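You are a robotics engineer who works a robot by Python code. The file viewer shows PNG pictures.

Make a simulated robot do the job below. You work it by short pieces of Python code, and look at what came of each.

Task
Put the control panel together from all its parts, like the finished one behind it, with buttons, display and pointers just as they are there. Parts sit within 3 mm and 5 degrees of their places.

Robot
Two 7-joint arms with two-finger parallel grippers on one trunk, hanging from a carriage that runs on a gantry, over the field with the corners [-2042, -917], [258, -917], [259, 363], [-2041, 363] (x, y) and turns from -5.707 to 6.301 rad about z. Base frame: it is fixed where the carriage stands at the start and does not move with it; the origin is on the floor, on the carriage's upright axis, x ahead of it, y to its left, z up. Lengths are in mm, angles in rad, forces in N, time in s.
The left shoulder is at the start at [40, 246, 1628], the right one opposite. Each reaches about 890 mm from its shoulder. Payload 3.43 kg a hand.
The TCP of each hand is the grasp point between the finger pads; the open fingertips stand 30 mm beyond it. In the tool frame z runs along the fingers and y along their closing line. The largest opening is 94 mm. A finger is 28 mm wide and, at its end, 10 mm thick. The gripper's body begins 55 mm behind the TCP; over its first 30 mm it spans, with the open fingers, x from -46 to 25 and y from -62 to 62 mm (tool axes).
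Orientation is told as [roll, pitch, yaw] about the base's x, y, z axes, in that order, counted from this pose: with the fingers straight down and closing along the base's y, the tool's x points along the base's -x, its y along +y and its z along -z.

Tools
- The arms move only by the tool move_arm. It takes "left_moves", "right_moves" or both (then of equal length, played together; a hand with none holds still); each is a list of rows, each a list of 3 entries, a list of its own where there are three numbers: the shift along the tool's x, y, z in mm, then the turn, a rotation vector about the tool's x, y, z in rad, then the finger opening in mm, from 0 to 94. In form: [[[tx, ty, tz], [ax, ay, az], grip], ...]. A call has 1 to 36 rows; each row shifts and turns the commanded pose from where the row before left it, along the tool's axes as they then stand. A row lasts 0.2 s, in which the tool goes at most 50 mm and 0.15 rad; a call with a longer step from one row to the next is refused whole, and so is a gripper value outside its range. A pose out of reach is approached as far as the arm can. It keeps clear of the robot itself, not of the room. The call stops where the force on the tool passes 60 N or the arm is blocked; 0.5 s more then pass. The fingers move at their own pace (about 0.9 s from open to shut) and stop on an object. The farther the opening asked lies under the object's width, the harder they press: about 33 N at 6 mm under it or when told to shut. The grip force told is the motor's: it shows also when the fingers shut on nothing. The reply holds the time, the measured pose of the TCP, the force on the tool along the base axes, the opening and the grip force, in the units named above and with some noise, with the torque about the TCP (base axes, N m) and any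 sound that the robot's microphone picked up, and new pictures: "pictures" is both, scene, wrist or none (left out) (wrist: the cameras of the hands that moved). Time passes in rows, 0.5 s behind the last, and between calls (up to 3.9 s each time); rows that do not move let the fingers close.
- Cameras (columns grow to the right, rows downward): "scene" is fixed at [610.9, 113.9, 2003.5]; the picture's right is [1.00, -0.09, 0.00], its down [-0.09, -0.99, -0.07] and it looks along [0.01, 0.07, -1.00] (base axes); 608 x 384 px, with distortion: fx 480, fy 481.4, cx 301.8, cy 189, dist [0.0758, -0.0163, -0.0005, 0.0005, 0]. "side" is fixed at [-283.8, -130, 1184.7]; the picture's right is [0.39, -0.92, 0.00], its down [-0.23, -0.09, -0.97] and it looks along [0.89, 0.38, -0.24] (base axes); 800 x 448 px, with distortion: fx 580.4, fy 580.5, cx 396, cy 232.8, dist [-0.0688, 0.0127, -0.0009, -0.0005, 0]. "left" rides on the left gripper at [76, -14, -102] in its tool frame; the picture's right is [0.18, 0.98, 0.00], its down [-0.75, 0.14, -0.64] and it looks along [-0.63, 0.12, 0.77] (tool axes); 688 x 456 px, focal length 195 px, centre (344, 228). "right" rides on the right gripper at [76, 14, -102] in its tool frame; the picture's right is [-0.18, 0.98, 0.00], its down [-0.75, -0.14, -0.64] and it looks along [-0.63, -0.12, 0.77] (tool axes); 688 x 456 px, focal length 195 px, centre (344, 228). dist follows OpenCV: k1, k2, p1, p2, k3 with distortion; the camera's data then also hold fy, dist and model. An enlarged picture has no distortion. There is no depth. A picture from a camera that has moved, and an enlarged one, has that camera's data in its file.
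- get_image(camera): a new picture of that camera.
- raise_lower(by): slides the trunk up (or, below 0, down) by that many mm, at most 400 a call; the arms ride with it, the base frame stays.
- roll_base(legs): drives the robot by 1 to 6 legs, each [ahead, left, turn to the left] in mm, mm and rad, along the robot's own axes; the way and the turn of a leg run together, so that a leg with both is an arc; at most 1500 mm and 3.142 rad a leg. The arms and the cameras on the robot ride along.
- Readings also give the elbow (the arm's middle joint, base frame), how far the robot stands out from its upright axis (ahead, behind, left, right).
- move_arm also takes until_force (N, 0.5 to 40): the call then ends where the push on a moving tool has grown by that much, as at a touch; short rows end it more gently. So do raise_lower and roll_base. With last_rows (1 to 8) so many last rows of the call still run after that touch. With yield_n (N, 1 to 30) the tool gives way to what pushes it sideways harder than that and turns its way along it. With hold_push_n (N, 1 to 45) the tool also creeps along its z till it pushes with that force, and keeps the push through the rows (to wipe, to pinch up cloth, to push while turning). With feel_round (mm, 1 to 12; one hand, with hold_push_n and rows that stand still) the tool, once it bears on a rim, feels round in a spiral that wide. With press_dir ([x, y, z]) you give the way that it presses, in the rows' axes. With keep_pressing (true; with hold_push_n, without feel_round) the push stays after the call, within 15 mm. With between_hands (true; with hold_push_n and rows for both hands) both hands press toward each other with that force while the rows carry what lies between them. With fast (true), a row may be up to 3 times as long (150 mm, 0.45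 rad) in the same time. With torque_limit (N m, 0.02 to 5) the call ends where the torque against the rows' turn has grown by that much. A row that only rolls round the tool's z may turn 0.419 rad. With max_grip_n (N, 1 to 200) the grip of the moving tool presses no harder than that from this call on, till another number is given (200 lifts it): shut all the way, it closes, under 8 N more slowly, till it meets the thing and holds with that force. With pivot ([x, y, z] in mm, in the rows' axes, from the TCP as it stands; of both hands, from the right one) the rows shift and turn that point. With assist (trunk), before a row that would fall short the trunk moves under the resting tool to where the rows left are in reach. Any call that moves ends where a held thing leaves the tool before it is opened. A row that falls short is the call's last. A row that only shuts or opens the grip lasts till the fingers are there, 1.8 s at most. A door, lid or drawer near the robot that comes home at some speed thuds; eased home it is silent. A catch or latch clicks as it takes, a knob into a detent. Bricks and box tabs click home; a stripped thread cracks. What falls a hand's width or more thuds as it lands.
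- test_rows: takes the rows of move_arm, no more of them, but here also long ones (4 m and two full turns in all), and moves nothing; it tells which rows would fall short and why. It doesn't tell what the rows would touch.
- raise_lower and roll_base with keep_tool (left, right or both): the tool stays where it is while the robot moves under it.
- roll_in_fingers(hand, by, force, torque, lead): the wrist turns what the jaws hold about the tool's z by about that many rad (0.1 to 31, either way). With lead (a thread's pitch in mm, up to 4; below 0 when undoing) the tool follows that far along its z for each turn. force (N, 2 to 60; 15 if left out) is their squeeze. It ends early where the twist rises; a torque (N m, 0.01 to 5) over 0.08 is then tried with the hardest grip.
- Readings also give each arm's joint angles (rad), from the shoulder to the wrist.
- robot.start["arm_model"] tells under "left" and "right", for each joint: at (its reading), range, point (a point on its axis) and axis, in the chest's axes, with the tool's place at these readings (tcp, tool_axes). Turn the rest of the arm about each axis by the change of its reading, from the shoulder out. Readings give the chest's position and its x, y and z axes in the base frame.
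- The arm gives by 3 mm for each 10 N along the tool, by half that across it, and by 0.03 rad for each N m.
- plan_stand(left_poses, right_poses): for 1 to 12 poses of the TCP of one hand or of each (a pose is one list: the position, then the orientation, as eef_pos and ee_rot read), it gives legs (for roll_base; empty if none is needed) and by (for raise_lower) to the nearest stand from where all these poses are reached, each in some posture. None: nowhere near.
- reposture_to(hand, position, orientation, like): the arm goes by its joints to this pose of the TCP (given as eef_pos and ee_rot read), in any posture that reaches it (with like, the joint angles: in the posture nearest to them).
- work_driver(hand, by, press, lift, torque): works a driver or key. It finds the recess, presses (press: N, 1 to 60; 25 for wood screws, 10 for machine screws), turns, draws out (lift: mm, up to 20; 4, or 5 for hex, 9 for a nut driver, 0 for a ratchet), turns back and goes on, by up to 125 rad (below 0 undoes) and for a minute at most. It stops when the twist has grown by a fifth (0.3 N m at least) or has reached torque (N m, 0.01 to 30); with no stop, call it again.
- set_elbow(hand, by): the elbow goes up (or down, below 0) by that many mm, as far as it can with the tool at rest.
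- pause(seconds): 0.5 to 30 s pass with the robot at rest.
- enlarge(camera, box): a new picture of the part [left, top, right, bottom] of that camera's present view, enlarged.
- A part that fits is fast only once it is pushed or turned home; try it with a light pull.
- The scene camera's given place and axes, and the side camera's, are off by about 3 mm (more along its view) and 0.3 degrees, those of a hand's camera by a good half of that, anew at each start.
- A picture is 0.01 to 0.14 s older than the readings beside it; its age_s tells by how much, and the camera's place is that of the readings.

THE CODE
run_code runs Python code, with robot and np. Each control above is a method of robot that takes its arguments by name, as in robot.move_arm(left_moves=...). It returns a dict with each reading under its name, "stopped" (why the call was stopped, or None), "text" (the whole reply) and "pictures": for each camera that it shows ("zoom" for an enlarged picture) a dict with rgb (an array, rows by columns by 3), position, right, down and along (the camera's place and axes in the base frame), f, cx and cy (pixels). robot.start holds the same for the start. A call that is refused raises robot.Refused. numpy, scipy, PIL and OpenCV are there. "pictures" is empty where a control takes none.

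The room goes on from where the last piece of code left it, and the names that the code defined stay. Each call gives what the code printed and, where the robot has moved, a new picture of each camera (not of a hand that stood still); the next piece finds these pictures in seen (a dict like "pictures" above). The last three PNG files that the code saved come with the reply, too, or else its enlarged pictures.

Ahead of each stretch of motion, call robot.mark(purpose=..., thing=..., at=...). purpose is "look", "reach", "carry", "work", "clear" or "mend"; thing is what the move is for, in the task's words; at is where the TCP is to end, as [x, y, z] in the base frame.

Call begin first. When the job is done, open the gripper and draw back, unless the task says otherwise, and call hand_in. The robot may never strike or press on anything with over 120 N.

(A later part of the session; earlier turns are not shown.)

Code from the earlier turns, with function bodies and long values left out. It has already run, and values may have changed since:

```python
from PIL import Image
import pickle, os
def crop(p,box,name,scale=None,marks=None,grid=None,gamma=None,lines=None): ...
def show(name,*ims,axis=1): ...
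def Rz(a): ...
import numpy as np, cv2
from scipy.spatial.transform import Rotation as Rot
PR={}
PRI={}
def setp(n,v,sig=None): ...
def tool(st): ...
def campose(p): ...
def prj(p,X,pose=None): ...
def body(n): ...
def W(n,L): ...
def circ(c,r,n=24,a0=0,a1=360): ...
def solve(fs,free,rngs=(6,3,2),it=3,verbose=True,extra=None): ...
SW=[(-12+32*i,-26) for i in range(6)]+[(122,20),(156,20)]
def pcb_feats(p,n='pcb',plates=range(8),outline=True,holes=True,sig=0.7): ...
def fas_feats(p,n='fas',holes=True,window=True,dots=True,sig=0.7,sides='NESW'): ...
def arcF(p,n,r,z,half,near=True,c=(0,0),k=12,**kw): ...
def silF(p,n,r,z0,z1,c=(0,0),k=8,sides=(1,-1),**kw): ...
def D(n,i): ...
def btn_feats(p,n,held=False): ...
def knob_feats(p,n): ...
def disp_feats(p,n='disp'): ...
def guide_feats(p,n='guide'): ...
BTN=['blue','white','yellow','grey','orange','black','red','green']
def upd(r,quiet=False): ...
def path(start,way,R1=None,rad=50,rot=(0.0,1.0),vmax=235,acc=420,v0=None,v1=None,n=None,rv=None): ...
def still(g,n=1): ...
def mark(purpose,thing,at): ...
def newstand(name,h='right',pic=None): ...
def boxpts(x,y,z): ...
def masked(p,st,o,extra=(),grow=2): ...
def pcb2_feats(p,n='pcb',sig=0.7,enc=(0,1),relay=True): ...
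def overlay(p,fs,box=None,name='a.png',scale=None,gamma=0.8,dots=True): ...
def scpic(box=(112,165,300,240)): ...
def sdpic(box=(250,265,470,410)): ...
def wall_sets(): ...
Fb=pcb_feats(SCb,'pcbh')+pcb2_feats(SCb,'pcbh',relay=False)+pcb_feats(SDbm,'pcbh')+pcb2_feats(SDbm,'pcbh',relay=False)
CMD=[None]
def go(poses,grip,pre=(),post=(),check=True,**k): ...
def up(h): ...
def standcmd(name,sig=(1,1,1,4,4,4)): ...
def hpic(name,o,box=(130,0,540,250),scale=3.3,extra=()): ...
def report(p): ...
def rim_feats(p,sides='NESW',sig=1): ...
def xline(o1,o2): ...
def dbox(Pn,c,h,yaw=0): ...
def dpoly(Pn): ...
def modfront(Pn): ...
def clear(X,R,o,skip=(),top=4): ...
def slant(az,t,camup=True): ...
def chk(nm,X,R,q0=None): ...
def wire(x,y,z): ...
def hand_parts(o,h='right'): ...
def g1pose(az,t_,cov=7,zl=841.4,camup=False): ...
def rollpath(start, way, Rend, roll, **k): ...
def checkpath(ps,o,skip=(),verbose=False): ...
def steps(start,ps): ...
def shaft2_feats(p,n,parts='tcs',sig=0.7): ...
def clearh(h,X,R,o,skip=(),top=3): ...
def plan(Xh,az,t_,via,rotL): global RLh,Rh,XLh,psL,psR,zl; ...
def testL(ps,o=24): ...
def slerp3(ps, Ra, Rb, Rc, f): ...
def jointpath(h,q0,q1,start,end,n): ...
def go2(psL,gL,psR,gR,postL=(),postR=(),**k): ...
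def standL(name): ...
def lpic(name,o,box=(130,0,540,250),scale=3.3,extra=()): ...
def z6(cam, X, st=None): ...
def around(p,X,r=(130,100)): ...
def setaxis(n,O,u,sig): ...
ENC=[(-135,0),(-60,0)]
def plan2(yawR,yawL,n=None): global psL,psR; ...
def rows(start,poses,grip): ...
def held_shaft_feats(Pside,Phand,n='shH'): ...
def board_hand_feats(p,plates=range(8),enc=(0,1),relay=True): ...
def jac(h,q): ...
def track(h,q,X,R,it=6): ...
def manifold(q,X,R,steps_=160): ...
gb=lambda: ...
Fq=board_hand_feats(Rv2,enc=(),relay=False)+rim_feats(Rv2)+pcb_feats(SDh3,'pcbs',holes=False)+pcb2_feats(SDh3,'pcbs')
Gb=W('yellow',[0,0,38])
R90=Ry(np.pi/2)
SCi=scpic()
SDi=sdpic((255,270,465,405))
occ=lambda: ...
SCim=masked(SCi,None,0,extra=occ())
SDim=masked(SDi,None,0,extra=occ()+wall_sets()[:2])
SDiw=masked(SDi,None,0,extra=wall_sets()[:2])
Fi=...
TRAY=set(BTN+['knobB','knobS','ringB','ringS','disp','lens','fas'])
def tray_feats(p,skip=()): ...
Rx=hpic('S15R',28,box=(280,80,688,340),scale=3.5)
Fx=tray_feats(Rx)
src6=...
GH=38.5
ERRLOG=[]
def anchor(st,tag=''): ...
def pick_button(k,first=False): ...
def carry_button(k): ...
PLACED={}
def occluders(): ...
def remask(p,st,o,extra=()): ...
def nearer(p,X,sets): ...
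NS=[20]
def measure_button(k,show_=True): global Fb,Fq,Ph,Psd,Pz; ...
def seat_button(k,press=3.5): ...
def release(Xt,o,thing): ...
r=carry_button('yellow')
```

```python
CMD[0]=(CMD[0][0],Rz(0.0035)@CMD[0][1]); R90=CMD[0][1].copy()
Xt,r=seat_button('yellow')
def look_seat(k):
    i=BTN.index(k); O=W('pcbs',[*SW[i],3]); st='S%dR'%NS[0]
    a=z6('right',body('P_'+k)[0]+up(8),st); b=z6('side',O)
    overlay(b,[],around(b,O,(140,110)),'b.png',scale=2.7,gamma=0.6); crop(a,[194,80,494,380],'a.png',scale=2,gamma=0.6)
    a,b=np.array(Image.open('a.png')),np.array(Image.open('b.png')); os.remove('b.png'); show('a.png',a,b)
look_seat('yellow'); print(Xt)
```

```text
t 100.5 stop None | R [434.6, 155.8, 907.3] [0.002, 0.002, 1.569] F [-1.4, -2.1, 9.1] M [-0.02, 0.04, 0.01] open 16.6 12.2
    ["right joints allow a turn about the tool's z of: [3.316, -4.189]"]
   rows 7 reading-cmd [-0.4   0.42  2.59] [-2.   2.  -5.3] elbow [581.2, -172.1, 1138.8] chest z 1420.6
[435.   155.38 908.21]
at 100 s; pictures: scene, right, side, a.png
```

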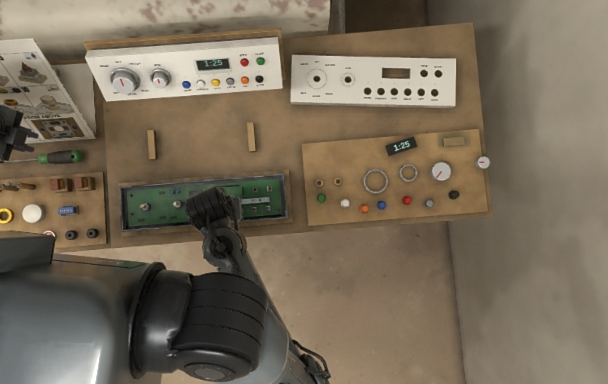

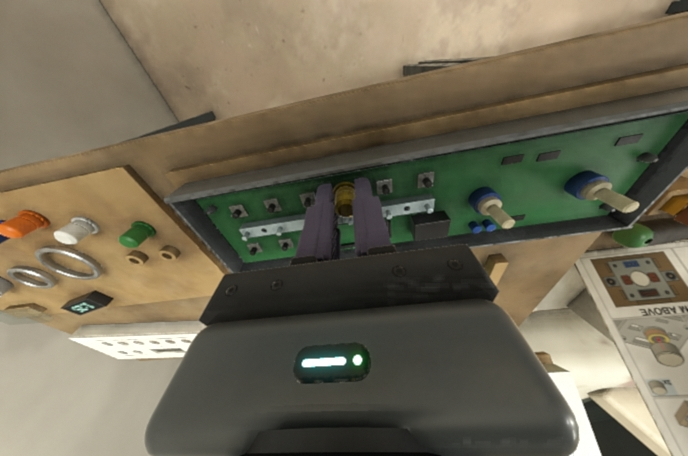

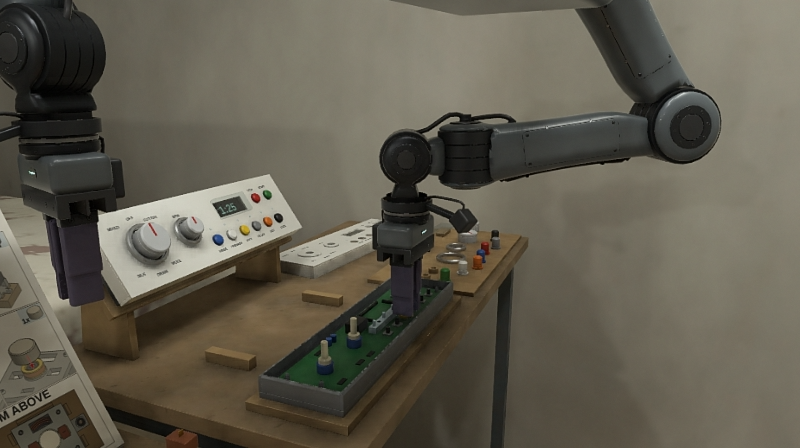

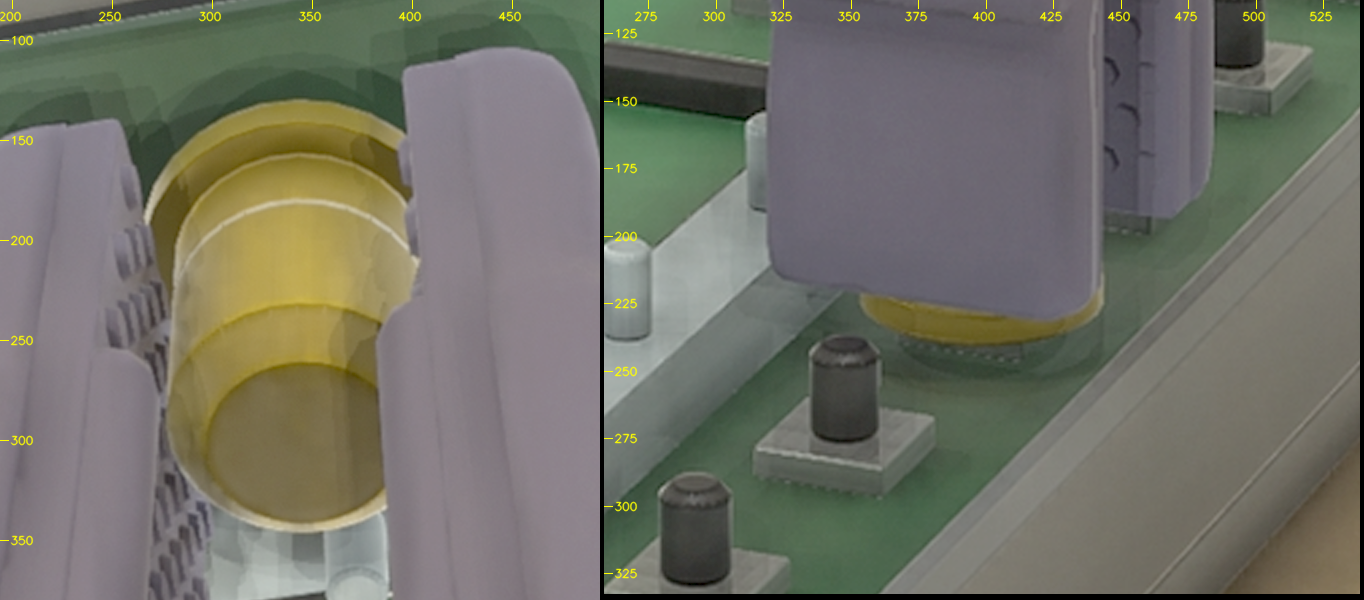

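```python
import inspect
import dis,io
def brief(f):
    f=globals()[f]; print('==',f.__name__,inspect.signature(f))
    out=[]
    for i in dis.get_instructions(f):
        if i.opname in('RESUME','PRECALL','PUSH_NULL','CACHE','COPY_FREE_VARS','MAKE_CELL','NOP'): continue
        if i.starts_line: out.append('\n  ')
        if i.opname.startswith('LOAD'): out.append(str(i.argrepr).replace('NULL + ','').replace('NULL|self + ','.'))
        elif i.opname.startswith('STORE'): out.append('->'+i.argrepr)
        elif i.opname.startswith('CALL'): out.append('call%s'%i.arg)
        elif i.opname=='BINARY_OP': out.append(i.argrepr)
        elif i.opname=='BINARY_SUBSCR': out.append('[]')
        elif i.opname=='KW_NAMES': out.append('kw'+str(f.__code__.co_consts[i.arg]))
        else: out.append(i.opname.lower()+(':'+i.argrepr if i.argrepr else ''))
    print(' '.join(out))
for f in ['pick_button','carry_button','measure_button','seat_button','release','go','path','anchor','still']:
    brief(f)
```

```text
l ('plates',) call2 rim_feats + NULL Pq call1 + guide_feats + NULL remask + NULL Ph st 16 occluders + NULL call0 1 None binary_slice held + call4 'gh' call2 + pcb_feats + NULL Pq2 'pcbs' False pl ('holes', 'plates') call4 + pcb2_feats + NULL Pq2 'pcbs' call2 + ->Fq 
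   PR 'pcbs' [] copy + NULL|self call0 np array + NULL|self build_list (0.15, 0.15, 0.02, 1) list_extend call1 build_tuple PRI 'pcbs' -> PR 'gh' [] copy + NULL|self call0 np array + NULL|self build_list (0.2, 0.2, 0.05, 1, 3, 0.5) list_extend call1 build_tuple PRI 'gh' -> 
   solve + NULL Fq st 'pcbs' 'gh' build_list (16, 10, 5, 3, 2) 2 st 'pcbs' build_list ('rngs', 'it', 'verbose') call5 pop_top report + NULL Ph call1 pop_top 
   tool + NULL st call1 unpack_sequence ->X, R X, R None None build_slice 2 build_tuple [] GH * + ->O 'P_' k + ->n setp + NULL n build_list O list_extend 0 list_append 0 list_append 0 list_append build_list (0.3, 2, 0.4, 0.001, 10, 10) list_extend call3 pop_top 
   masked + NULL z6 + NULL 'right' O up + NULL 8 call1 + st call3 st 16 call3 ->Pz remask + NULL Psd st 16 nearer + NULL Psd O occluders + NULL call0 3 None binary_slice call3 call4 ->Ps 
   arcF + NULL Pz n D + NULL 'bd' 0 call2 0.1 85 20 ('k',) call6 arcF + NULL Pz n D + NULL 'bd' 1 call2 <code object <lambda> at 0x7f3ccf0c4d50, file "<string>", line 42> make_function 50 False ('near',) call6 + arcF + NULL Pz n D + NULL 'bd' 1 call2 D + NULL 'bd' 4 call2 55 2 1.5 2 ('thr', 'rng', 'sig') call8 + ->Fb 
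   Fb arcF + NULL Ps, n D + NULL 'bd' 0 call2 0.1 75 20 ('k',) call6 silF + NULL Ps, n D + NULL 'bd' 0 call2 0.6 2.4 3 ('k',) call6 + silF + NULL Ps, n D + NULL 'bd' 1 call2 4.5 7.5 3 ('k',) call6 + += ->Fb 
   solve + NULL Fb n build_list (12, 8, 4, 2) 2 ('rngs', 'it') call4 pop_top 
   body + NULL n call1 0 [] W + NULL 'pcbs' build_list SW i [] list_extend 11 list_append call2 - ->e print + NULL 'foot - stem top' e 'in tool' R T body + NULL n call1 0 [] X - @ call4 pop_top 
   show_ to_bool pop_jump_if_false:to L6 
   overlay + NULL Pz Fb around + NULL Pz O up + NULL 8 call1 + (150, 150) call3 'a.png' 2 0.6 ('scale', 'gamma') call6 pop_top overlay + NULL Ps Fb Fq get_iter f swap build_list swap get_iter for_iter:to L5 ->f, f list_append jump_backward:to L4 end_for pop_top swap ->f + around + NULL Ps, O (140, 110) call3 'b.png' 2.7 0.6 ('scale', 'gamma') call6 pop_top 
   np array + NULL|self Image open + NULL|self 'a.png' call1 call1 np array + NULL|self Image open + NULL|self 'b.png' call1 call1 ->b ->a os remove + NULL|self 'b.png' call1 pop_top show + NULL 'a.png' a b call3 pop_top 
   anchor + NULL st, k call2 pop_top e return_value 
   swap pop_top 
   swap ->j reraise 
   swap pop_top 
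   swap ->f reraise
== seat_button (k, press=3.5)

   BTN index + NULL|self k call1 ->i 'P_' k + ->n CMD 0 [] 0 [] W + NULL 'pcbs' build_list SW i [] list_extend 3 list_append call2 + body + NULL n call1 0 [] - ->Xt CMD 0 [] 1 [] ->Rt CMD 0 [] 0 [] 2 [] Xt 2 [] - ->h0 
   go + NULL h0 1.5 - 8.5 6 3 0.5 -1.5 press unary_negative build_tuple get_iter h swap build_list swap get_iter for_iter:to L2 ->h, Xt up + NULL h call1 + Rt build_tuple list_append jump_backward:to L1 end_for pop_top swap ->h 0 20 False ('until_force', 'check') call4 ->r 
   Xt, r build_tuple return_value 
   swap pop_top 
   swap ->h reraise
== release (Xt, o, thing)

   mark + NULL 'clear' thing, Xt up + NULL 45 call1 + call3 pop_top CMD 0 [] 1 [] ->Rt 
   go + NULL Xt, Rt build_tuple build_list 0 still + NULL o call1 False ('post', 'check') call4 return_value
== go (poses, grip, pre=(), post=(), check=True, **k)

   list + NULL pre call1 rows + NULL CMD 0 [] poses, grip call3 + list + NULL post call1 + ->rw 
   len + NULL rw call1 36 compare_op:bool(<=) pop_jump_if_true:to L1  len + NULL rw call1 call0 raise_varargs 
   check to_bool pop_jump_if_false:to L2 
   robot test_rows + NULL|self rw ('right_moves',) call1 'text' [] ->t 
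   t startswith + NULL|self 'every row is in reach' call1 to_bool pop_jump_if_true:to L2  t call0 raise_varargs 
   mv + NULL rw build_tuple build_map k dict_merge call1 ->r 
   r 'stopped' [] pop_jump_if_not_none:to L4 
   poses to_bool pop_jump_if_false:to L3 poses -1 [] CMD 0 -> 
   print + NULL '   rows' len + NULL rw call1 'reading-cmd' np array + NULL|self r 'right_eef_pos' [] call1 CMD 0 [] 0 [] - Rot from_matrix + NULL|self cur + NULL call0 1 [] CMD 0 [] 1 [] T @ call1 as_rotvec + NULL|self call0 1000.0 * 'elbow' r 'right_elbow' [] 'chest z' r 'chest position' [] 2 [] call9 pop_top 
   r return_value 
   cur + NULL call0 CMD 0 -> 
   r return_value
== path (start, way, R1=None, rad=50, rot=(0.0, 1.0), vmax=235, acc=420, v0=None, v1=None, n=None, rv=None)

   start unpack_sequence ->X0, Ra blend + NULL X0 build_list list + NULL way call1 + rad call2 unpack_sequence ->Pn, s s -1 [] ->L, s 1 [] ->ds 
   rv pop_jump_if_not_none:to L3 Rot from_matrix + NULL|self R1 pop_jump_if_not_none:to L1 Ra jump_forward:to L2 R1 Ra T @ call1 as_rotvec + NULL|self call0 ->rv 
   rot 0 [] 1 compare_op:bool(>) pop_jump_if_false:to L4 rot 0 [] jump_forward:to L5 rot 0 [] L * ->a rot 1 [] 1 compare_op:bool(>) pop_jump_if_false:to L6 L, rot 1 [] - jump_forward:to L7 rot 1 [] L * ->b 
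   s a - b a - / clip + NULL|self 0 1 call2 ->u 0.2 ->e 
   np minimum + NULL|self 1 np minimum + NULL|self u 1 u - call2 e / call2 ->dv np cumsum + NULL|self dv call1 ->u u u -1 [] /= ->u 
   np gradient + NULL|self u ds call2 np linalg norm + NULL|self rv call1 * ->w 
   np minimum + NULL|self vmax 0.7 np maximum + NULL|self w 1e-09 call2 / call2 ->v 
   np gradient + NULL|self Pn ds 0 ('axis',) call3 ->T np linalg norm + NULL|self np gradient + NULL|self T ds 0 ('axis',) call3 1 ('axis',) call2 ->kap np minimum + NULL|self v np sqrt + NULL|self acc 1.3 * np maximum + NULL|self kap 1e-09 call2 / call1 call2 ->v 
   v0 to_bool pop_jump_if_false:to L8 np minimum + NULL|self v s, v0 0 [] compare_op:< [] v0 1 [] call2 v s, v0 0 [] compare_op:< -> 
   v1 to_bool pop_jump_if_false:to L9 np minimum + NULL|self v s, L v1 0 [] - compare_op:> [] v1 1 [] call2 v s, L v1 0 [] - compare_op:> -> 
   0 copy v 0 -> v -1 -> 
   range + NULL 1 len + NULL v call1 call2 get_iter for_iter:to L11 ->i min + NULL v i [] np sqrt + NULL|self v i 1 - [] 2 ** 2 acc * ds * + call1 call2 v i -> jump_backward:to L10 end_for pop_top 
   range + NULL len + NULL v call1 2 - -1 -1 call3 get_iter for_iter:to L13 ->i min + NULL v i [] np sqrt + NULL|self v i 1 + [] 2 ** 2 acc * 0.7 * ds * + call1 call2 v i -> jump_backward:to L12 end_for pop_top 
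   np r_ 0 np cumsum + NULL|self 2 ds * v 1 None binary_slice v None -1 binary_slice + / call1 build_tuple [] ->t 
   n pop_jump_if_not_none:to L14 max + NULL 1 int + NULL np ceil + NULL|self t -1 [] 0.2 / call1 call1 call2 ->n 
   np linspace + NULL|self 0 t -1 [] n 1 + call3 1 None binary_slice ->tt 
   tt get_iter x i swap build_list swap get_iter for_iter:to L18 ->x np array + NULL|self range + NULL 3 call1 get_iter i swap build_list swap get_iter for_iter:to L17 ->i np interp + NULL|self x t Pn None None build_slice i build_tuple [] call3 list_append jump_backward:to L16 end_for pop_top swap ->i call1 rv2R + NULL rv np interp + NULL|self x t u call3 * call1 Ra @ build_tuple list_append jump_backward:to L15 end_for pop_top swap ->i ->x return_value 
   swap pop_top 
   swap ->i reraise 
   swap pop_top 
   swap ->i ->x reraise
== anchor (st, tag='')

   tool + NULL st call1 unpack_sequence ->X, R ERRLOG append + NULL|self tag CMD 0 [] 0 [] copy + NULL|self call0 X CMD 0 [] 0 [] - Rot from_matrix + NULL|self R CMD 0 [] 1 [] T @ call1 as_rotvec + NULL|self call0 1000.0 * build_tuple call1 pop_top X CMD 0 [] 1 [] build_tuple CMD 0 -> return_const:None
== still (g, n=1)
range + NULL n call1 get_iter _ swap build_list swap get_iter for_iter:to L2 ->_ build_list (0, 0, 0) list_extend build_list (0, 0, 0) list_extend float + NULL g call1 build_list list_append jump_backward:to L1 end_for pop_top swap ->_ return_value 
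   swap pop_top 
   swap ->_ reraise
at 100 s; pictures: none, as the robot has not moved
```

```python
for f in ['pick_button','carry_button','occluders','mark']:
    brief(f)
print(GH, {k:PR[k] for k in BTN}, PR['P_yellow'])
```

```text
== pick_button (k, first=False)

   W + NULL k 0 0 GH build_list call2 ->G mark + NULL 'reach' k ' button' + G call3 pop_top CMD 0 [] 0 [] ->X 
   first to_bool pop_jump_if_false:to L1 path + NULL CMD 0 [] G build_list R90 50 ('vmax',) call4 ->ps 28 ->g jump_forward:to L2 
   path + NULL CMD 0 [] X up + NULL 46 call1 + G up + NULL 58 call1 + G build_list R90 22 24 build_list (35, 30) (8, 70) (22, 55) ('rad', 'rot', 'v0', 'v1') call7 ->ps build_list (21, 21, 21, 28) list_extend ->g 
   go + NULL ps, g still + NULL 28 call1 still + NULL 0 call1 + 14 ('post', 'max_grip_n') call4 ->r 
   15 r 'right_opening' [] swap copy compare_op:bool(<) pop_jump_if_false:to L3 17.5 compare_op:bool(<) pop_jump_if_false:to L5 jump_forward:to L4 pop_top  raise_varargs r 'stopped' [] pop_jump_if_none:to L6  raise_varargs 
   TRAY discard + NULL|self k call1 pop_top r return_value
== carry_button (k)

   BTN index + NULL|self k call1 ->i W + NULL 'pcbs' build_list SW i [] list_extend 15 GH + list_append call2 ->Hb CMD 0 [] 0 [] ->X mark + NULL 'carry' k ' button' + Hb up + NULL 12 call1 - call3 pop_top 
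   906.4 GH + ->top_ 
   path + NULL CMD 0 [] X 0 [] X 1 [] top_ build_list Hb 0 [] Hb 1 [] top_ 4 + build_list Hb build_list R90 28 13 build_list (6, 50) (8, 45) ('rad', 'v0', 'v1') call6 ->ps 
   go + NULL ps 0 call2 return_value
== occluders ()

   W + NULL 'gh' boxpts + NULL (-87, 87) (-6.5, 6.5) (-1, 17.5) call3 call2 build_list (0, 1) get_iter i swap build_list swap get_iter for_iter:to L2 ->i W + NULL 'shP%d' i % boxpts + NULL (-7.5, 7.5) (-7.5, 7.5) (10, 38) call3 call2 list_append jump_backward:to L1 end_for pop_top swap ->i + ->o 
   PLACED items + NULL|self call0 get_iter for_iter:to L6 unpack_sequence ->k, n 
   k BTN contains_op pop_jump_if_false:to L4 o append + NULL|self W + NULL n np vstack + NULL|self circ + NULL build_list (0, 0, 0) list_extend 11.2 12 call3 circ + NULL build_list (0, 0, 3) list_extend 11.2 12 call3 circ + NULL build_list (0, 0, 24) list_extend 8.8 12 call3 build_list call1 call2 call1 pop_top jump_backward:to L3 
   k 'disp' compare_op:bool(==) pop_jump_if_true:to L5 jump_backward:to L3 o append + NULL|self W + NULL n boxpts + NULL (-35.5, 35.5) (-13.5, 13.5) (0, 14) call3 call2 call1 pop_top jump_backward:to L3 
   end_for pop_top 
   o return_value 
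   swap pop_top 
   swap ->i reraise
== mark (purpose, thing, at)
robot mark + NULL|self purpose, thing at get_iter v swap build_list swap get_iter for_iter:to L2 ->v round + NULL float + NULL v call1 1 call2 list_append jump_backward:to L1 end_for pop_top swap ->v ('purpose', 'thing', 'at') call3 pop_top return_const:None 
   swap pop_top 
   swap ->v reraise
38.5 {'blue': array([802.42, 141.86, 847.45,   0.  ]), 'white': array([716.8 , 153.95, 847.23,   0.  ]), 'yellow': array([1019.56,  152.37,  847.21,   -0.  ]), 'grey': array([913.4 , 137.3 , 847.37,   0.  ]), 'orange': array([760.12, 137.03, 847.44,   0.  ]), 'black': array([975.46, 153.03, 847.26,  -0.  ]), 'red': array([863.43, 148.74, 847.34,  -0.  ]), 'green': array([660.79, 170.57, 847.38,  -0.  ])} [435.17 154.84 883.85   0.    16.38   9.81]
at 100 s; pictures: none, as the robot has not moved
```

```python
def placed(k):
    PLACED[k]='P_'+k; PR['P_'+k][:3]=W('pcbs',[*SW[BTN.index(k)],3]); PR['P_'+k][3:]=0
placed('yellow'); release(Xt,21,'yellow button')
k='green'; r=pick_button(k); print(r['right_opening'],r['right_force'] if 'right_force' in r else r['text'])
r=carry_button(k); e=measure_button(k)
```

```text
t 101.7 stop None | R [434.5, 155.3, 907.3] [0.002, 0.002, 1.569] F [1.4, 0.3, -0.6] M [0.01, 0.01, 0.01] open 25.1 0.1
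    ["right joints allow a turn about the tool's z of: [3.316, -4.189]"]
   rows 2 reading-cmd [-0.5  -0.08 -0.91] [-2.   2.  -5.3] elbow [581.2, -172.1, 1138.8] chest z 1420.5
t 105.7 stop None | R [660.3, 170.1, 883.8] [0.004, 0.002, 1.57] F [-0.3, 0.7, -0.2] M [0.02, -0.03, 0.05] open 16.5 11.7
    ["right joints allow a turn about the tool's z of: [4.712, 0.0]"]
   rows 15 reading-cmd [-0.49 -0.47 -2.08] [-2.01  4.   -4.3 ] elbow [421.7, -99.5, 1102.7] chest z 1420.5
16.5 time: 105.7
left_eef_pos: [59.8, 329.6, 1029.8]
left_ee_rot: [-0.003, 0.004, -0.344]
left_ft_force: [0.2, 0.0, -0.2]
left_mean force: [0.28, -0.18, 0.19]
left_moment: [0.04, 0.0, -0.01]
left_opening: 17.7
left_grasp_force: 0.0
left_joint angles: [1.604, 0.967, -2.142, 2.375, -1.166, -0.365, 1.175]
left_elbow: [-199.3, 355.8, 1410.8]
right_eef_pos: [660.3, 170.1, 883.8]
right_ee_rot: [0.004, 0.002, 1.57]
right_ft_force: [-0.3, 0.7, -0.2]
right_mean force: [-0.03, 0.0, 0.2]
right_moment: [0.02, -0.03, 0.05]
right_opening: 16.5
right_grasp_force: 11.7
right_joint angles: [-0.431, -0.215, 0.435, 2.053, 0.25, -1.578, -0.92]
right_elbow: [421.7, -99.5, 1102.7]
right joints allow a turn about the tool's z of: [4.712, 0.0]
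trunk travel left (down, up): [-573.0, 208.0]
robot x, y, heading: [254.6, 10.4, 1.382]
stands out: [366.0, 149.0, 587.0, 425.0]
chest position: [254.0, 9.5, 1420.5]
chest axes: [[0.1888, 0.982, 0.0], [-0.982, 0.1888, 0.0], [0.0, 0.0, 1.0]]
t 108.2 stop None | R [538.1, 202.6, 919.2] [0.004, 0.004, 1.569] F [-0.4, 0.7, 0.0] M [-0.01, 0.04, -0.02] open 16.5 11.6
    ["right joints allow a turn about the tool's z of: [3.84, -2.443]"]
   rows 11 reading-cmd [-0.98  0.46 -1.71] [-4.   4.  -5.3] elbow [495.5, -157.4, 1117.5] chest z 1420.1
n 344 median |r| 0.31 prior 5.0
  S22R [-1.03 -0.48 -1.32 -2.18  2.92 -3.56] +- [0.06 0.08 0.09 1.16 0.47 0.45]
  pcbs [382.87 182.46 867.41  -1.59] +- [0.05 0.06 0.02 0.44]
true [538.05 201.67 919.6 ] | cmd-true [1.03 0.48 1.32] [ 2.2 -2.9  3.6] | read-true [ 0.05  0.93 -0.4 ] [-1.8  1.1 -1.7] | cam-true [ 0.51 -0.12  1.28] [-1.1  2.4 -1.3]
n 26 median |r| 1.28 prior 2.6
  P_green [538.04 201.94 881.03   0.   -15.31   2.16] +- [0.17 0.1  0.13 0.   7.21 8.7 ]
foot - stem top [-0.86 -0.27  2.62] in tool [-0.36 -0.11 38.57]
at 108 s; pictures: scene, right, side, a.png
```

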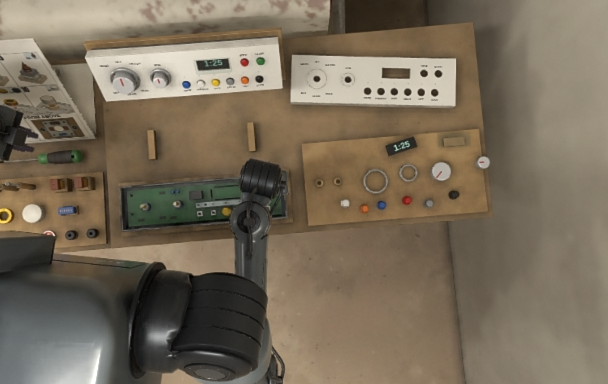

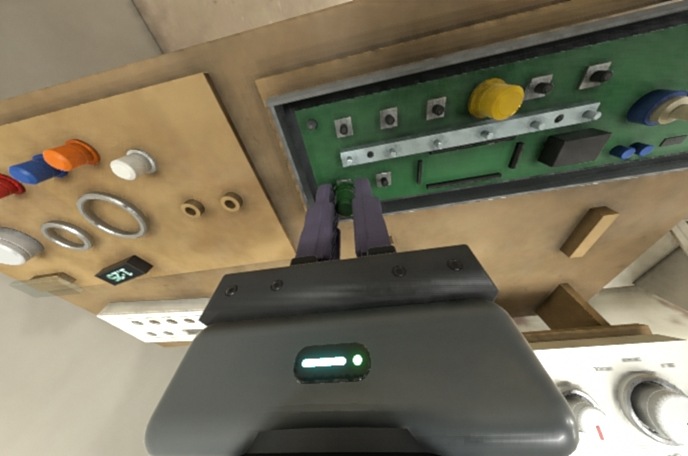

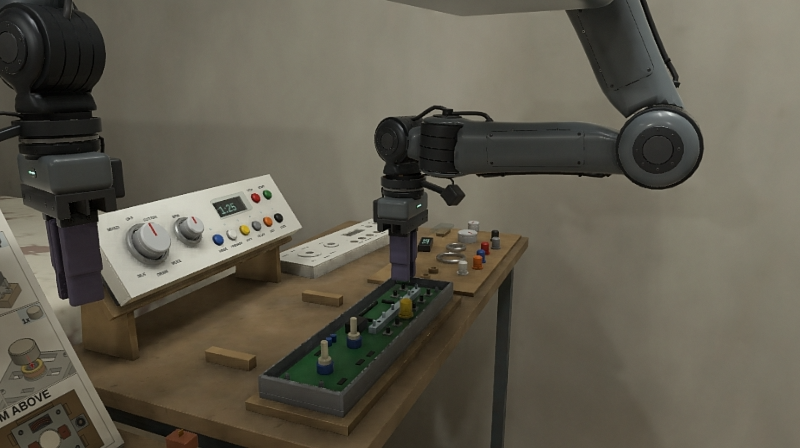

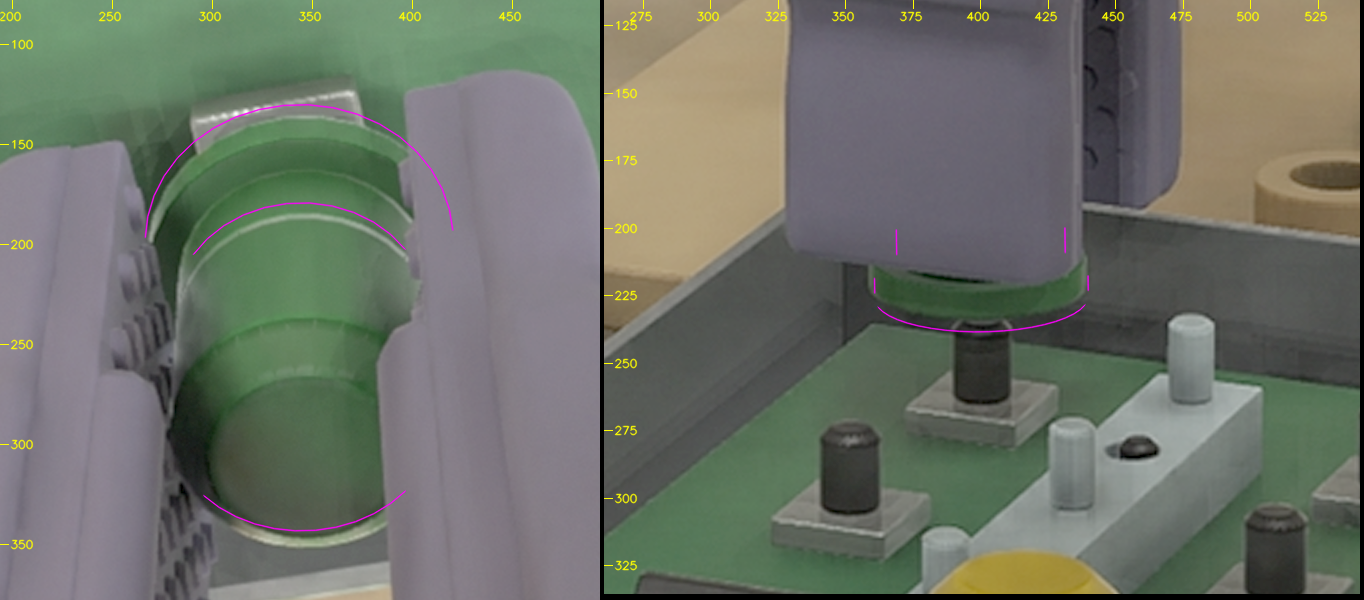

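```python
GH0=38.5
def meas(k,gh):
    global GH
    GH=gh
    try: return measure_button(k)
    finally: GH=GH0
e=meas('green',883.8+0.4-847.35)
```

```text
n 341 median |r| 0.34 prior 1.7
  S23R [-0.01  0.09 -0.02 -2.41  2.89 -3.31] +- [0.06 0.08 0.09 1.17 0.48 0.46]
  pcbs [382.86 182.47 867.41  -1.18] +- [0.05 0.06 0.02 0.44]
true [538.03 201.76 919.57] | cmd-true [ 0.01 -0.09  0.02] [ 2.4 -2.9  3.3] | read-true [ 0.07  0.84 -0.37] [-1.6  1.1 -2. ] | cam-true [ 0.52 -0.21  1.31] [-0.8  2.5 -1.5]
n 27 median |r| 0.73 prior 3.5
  P_green [537.88 201.1  882.77   0.   -18.06  -2.83] +- [0.14 0.09 0.11 0.   6.66 8.62]
foot - stem top [-0.99 -1.19  4.36] in tool [ 0.57  0.04 36.81]
at 108 s; pictures: a.png
```

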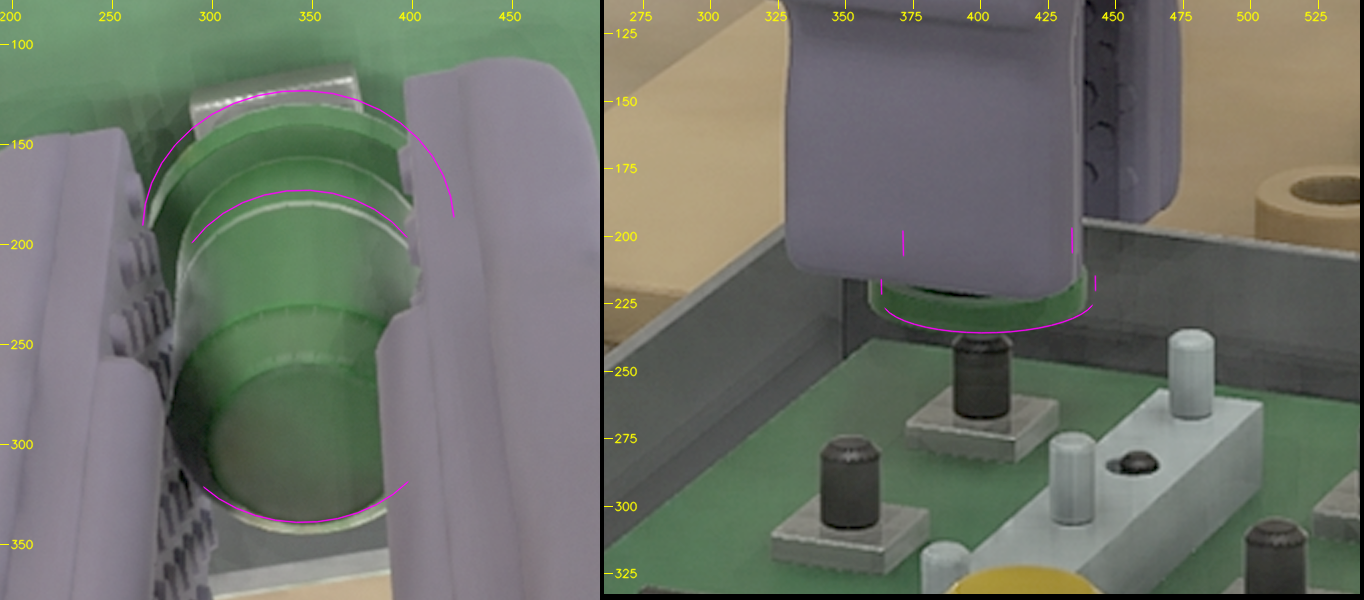

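```python
for f in ['overlay','arcF','silF','z6']: brief(f)
print({k:v for k,v in PR.items() if k=='bd'})
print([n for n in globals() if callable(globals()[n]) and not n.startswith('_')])
```

```text
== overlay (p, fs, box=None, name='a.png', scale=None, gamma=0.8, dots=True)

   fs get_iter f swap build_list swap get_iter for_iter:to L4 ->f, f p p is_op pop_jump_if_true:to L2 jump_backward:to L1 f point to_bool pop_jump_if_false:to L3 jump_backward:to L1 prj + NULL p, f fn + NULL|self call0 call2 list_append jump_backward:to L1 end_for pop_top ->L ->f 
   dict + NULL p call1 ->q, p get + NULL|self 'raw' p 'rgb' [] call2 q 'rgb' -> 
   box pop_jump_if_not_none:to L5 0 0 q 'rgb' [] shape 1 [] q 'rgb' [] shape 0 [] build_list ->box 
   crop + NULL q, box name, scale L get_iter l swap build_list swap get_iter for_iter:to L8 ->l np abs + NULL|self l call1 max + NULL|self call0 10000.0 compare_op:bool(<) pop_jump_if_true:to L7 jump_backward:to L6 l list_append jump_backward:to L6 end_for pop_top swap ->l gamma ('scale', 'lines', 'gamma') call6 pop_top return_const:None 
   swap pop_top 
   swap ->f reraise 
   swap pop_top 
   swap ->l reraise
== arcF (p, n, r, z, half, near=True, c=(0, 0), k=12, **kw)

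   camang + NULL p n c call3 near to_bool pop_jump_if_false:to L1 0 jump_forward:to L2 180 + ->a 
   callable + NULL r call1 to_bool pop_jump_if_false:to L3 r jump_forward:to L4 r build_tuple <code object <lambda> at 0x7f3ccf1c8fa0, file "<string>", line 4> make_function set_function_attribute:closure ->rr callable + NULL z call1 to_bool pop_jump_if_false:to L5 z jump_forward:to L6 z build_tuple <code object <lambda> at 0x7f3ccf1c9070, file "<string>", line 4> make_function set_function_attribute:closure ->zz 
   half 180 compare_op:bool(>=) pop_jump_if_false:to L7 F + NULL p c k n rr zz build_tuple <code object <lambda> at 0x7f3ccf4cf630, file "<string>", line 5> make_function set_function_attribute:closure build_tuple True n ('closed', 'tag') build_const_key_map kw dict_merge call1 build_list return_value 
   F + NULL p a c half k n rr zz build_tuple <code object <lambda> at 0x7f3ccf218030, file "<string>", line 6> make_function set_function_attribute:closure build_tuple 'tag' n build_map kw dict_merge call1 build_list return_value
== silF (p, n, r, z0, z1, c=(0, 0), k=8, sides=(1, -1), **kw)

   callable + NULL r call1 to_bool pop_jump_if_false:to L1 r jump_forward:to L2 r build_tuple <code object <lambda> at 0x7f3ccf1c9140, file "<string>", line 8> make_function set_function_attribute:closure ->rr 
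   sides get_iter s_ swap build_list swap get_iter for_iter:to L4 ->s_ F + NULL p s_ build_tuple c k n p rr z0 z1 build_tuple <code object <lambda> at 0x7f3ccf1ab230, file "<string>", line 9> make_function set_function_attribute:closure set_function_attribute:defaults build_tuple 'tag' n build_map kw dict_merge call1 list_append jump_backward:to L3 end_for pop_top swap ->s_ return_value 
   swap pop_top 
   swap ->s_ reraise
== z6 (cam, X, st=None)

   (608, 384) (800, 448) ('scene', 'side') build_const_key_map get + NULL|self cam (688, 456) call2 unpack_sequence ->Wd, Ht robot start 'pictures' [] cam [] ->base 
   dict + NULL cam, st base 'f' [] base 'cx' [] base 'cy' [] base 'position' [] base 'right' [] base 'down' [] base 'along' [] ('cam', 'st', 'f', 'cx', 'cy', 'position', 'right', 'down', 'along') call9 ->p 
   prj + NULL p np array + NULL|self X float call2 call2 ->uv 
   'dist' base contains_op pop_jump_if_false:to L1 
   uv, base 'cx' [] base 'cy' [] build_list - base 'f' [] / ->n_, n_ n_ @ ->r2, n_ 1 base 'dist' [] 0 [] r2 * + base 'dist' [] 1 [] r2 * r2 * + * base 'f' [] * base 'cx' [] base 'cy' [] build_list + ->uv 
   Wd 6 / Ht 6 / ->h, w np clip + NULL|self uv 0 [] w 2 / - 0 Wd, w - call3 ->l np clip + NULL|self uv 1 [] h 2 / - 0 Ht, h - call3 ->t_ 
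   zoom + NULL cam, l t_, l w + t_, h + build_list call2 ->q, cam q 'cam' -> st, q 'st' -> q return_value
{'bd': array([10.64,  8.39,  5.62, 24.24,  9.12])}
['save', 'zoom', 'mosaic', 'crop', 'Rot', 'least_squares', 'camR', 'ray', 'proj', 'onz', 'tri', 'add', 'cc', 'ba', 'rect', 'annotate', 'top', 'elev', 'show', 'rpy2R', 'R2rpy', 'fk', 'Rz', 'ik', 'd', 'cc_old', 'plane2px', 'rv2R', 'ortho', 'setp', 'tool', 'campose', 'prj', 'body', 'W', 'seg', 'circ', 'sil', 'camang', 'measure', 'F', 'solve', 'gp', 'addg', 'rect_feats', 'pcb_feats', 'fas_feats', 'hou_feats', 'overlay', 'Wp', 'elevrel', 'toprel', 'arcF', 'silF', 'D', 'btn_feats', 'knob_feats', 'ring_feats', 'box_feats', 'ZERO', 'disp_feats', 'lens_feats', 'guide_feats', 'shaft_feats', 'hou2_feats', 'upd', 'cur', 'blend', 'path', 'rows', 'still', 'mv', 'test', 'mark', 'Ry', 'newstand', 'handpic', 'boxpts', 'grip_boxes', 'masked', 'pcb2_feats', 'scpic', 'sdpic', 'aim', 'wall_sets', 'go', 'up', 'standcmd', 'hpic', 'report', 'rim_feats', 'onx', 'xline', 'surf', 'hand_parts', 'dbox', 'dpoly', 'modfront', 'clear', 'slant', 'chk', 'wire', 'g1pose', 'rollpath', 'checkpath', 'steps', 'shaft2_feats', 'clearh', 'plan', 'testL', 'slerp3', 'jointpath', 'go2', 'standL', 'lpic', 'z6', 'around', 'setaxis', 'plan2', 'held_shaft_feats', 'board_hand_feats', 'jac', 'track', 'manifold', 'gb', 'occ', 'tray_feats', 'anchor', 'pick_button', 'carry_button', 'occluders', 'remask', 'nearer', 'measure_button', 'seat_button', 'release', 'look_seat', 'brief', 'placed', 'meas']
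at 108 s; pictures: none, as the robot has not moved
```

```python
SRC={}
def define(name,src):
    SRC[name]=src; exec(src,globals())
define('gridbtn','''
from scipy import ndimage as ndi
def gradimg(p,sig=1.3):
    im=(p.get('raw',p['rgb']).astype(float)/255)**0.6
    gx=np.stack([ndi.gaussian_filter(im[...,c],sig,order=(0,1)) for c in range(3)],-1)
    gy=np.stack([ndi.gaussian_filter(im[...,c],sig,order=(1,0)) for c in range(3)],-1)
    return gx,gy
def escore(p,G,curves):
    s=[]
    for c in curves:
        uv=prj(p,c); t=np.gradient(uv,axis=0); t/=np.linalg.norm(t,axis=1)[:,None]; nrm=np.c_[-t[:,1],t[:,0]]
        g=np.stack([ndi.map_coordinates(G[0][...,k],uv[:,::-1].T,order=1,mode='nearest')*nrm[:,0]+ndi.map_coordinates(G[1][...,k],uv[:,::-1].T,order=1,mode='nearest')*nrm[:,1] for k in range(3)],-1)
        s.append(np.sqrt(np.linalg.norm(g,axis=1)).mean())
    return np.array(s)
def arcpts(O,r,z,a0,half,n=16):
    a=np.radians(a0+np.linspace(-half,half,n)); return O+np.c_[r*np.cos(a),r*np.sin(a),np.full(n,z)]
def btn_curves(O,ch,cs):
    ah=np.degrees(np.arctan2(*(ch-O)[1::-1])); as_=np.degrees(np.arctan2(*(cs-O)[1::-1]))
    H=[arcpts(O,10.64,0.1,ah,45),arcpts(O,8.39,24.24,ah+180,40),arcpts(O,8.39,9.12,ah,40)]
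    S=[arcpts(O,10.64,0.1,as_,70)]
    for s in(90,-90):
        a=np.radians(as_+s); S.append(O+np.array([[10.64*np.cos(a),10.64*np.sin(a),z] for z in np.linspace(0.5,2.5,4)]))
    return H,S
def gridbtn(k,gh,st=None,show_=True):
    st=st or 'S%dR'%NS[0]; i=BTN.index(k); X,R=tool(st); O0=X+R[:,2]*gh
    Pz=z6('right',O0+up(8),st); Ps=z6('side',O0); Gz,Gs=gradimg(Pz),gradimg(Ps)
    ch=campose(Pz)[0]; cs=campose(Ps)[0]
    def sc(o):
        H,S=btn_curves(O0+o,ch,cs); a=escore(Pz,Gz,H); b=escore(Ps,Gs,S)
        return a@[1,1,0.5]+b@[1,0.6,0.6]-0.004*((o[0]/0.35)**2+(o[2]/0.9)**2+(o[1]/2.5)**2)
    best=max(((sc(np.array([x,y,z])),x,y,z) for x in(-0.3,0,0.3) for y in np.arange(-2.5,2.6,0.25) for z in np.arange(-1.5,1.6,0.3)))
    from scipy.optimize import minimize
    o=minimize(lambda o:-sc(o),np.array(best[1:]),method='Nelder-Mead',options=dict(xatol=0.02,initial_simplex=np.array(best[1:])+np.vstack([np.zeros(3),0.15*np.eye(3)]))).x
    O=O0+o; PR['P_'+k]=np.array([*O,0,0,0.]); e=O-W('pcbs',[*SW[i],11])
    print('grid: offset from nominal',o,'foot - stem top',e)
    if show_:
        H,S=btn_curves(O,ch,cs); stem=W('pcbs',[*SW[i],0]); S+= [arcpts(stem,2.9,3,np.degrees(np.arctan2(*(cs-O)[1::-1])),85)]
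        crop(dict(Pz,rgb=Pz.get('raw',Pz['rgb'])),around(Pz,O+up(8),(150,150)),'a.png',scale=2,lines=[prj(Pz,c) for c in H],gamma=0.6)
        crop(dict(Ps,rgb=Ps.get('raw',Ps['rgb'])),around(Ps,O,(140,110)),'b.png',scale=2.7,lines=[prj(Ps,c) for c in S],gamma=0.6)
        a,b=np.array(Image.open('a.png')),np.array(Image.open('b.png')); os.remove('b.png'); show('a.png',a,b)
    return e
''')
e=gridbtn('green',36.85)
```

```text
grid: offset from nominal [-0.08  1.06 -0.41] foot - stem top [-1.04  0.44  3.91]
at 108 s; pictures: a.png
```

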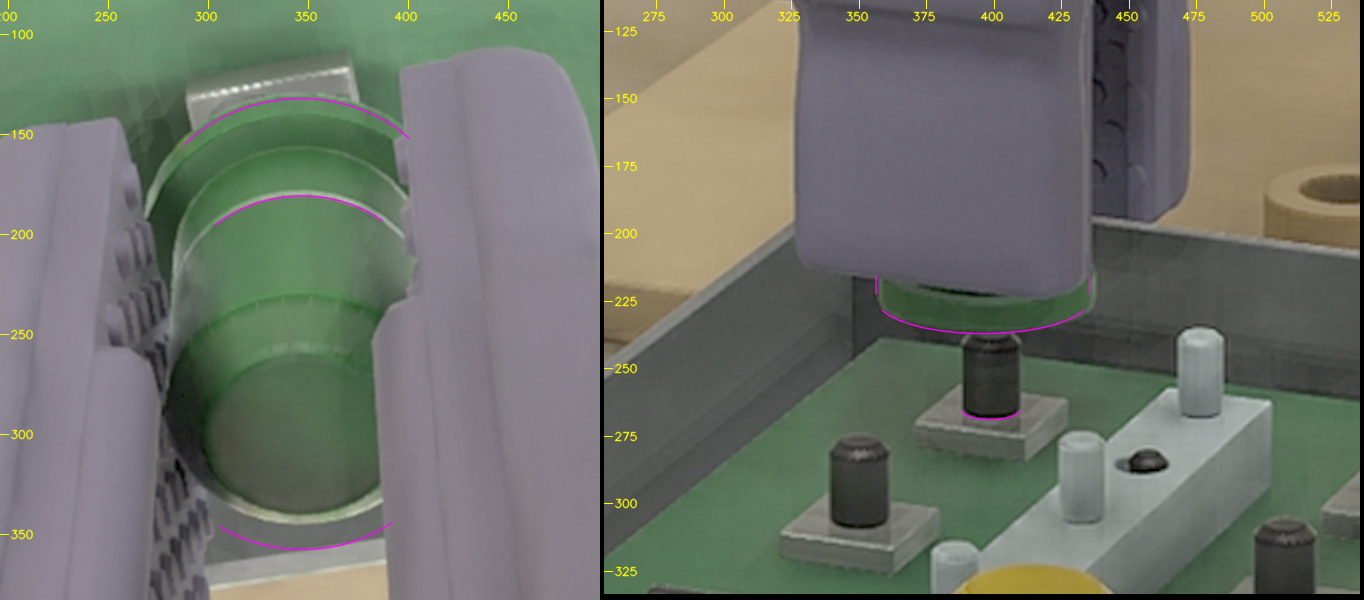

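```python
define('gridbtn',SRC['gridbtn'].replace('8.39,24.24,ah+180','8.39,22.3,ah+180'))
e=gridbtn('green',36.85,show_=False)
PR['P_green'][:3]=[537.85,202.2,882.5]
Xt,r=seat_button('green'); print(r['right_ft_force'],Xt)
newstand() if False else None
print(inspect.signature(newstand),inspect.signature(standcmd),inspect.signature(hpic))
```

```text
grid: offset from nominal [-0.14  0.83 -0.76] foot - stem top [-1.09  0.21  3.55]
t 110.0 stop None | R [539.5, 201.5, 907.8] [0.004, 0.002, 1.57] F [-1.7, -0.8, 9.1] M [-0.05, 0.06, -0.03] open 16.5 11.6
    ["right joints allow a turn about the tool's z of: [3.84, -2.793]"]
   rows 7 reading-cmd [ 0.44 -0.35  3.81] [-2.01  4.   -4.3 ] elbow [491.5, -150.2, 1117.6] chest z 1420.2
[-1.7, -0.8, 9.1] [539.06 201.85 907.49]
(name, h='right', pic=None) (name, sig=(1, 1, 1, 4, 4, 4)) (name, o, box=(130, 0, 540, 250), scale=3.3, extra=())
at 110 s; pictures: scene, right, side, 476_zoom.png, 477_zoom.png
```

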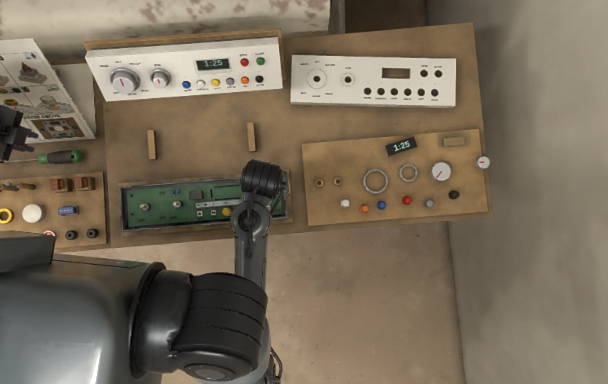

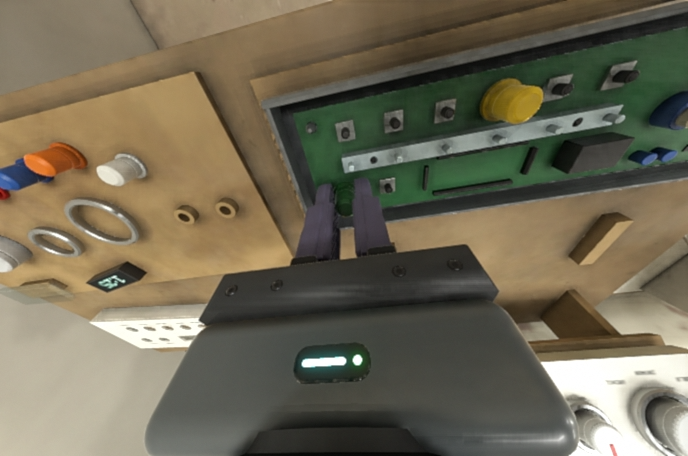

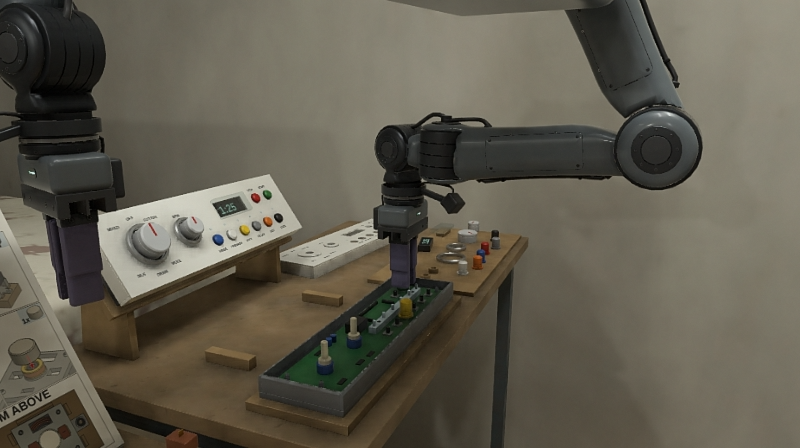

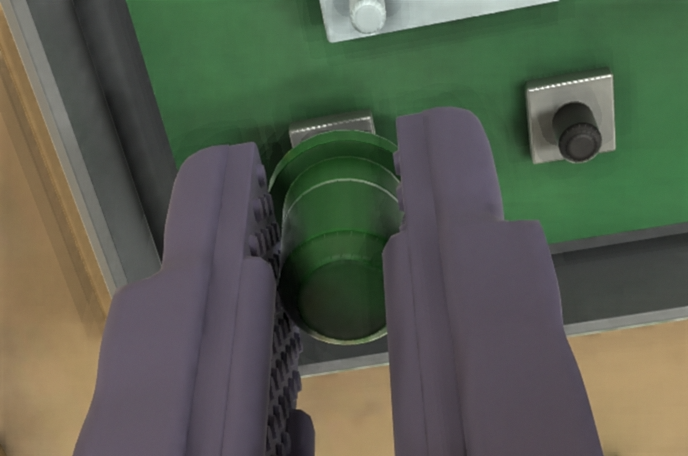

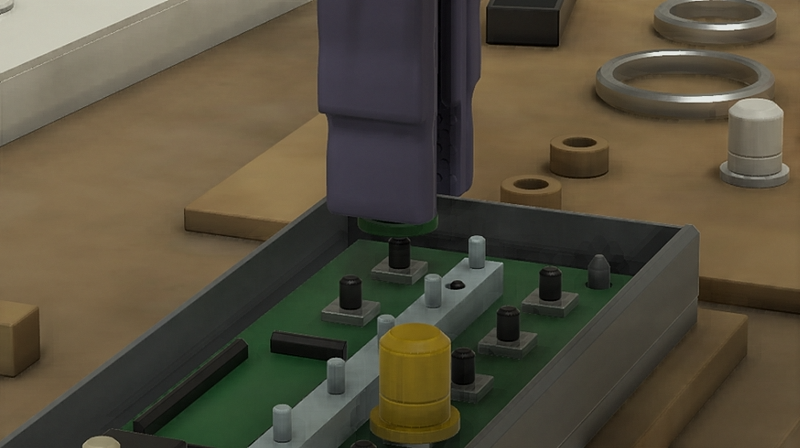

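```python
define('fetch','''
GHK={}
def fetch(k):
    r=pick_button(k); GHK[k]=r['right_eef_pos'][2]+0.4-847.35
    r=carry_button(k); e1=meas(k,GHK[k]); p1=PR['P_'+k].copy(); e2=gridbtn(k,GHK[k]); p2=PR['P_'+k].copy()
    print('fit',p1,'grid',p2); return p1,p2
''')
placed('green'); release(Xt,21,'green button')
k='red'; p1,p2=fetch(k)
```

```text
t 112.0 stop None | R [539.3, 201.4, 908.9] [0.004, 0.002, 1.57] F [0.3, 0.3, 0.6] M [-0.05, 0.02, 0.02] open 21.2 0.1
    ["right joints allow a turn about the tool's z of: [3.84, -2.618]"]
   rows 2 reading-cmd [ 0.24 -0.45  1.41] [-2.01  4.   -4.3 ] elbow [488.9, -153.6, 1119.2] chest z 1420.1
t 116.7 stop None | R [864.2, 148.5, 887.6] [0.0, 0.001, 1.572] F [0.5, -0.5, 0.4] M [0.03, 0.01, 0.0] open 16.2 11.7
    ["right joints allow a turn about the tool's z of: [5.236, -2.793]"]
   rows 18 reading-cmd [ 0.77 -0.24  1.76] [-1.  -0.  -2.3] elbow [533.2, 8.8, 1079.2] chest z 1420.7
t 120.0 stop None | R [505.5, 203.2, 921.8] [0.002, 0.002, 1.57] F [0.2, -0.4, 0.7] M [0.0, 0.03, -0.02] open 16.1 11.3
    ["right joints allow a turn about the tool's z of: [3.665, -3.142]"]
   rows 15 reading-cmd [0.62 0.87 0.89] [-2.   2.  -4.3] elbow [520.8, -157.2, 1117.2] chest z 1420.5
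n 356 median |r| 0.3 prior 7.2
  S24R [ 0.38  0.33  0.67 -0.47  0.82 -2.02] +- [0.07 0.07 0.07 1.14 0.47 0.41]
  pcbs [383.14 182.53 867.42  -1.07] +- [0.05 0.05 0.02 0.4 ]
true [505.26 202.66 921.58] | cmd-true [-0.38 -0.33 -0.67] [ 0.5 -0.8  2. ] | read-true [0.24 0.54 0.22] [-1.5  1.2 -2.3] | cam-true [ 0.97 -0.93 -0.37] [-0.4  1.1 -0.5]
n 43 median |r| 0.45 prior 19.3
  P_red [504.81 202.94 882.59   0.     2.84  -0.04] +- [0.11 0.09 0.08 0.   6.31 7.84]
foot - stem top [-0.35  0.54  4.17] in tool [-0.3   0.41 38.98]
grid: offset from nominal [0.03 0.61 1.55] foot - stem top [0.09 0.85 4.05]
fit [504.81 202.94 882.59   0.     2.84  -0.04] grid [505.26 203.25 882.47   0.     0.     0.  ]
at 120 s; pictures: scene, right, side, a.png
```

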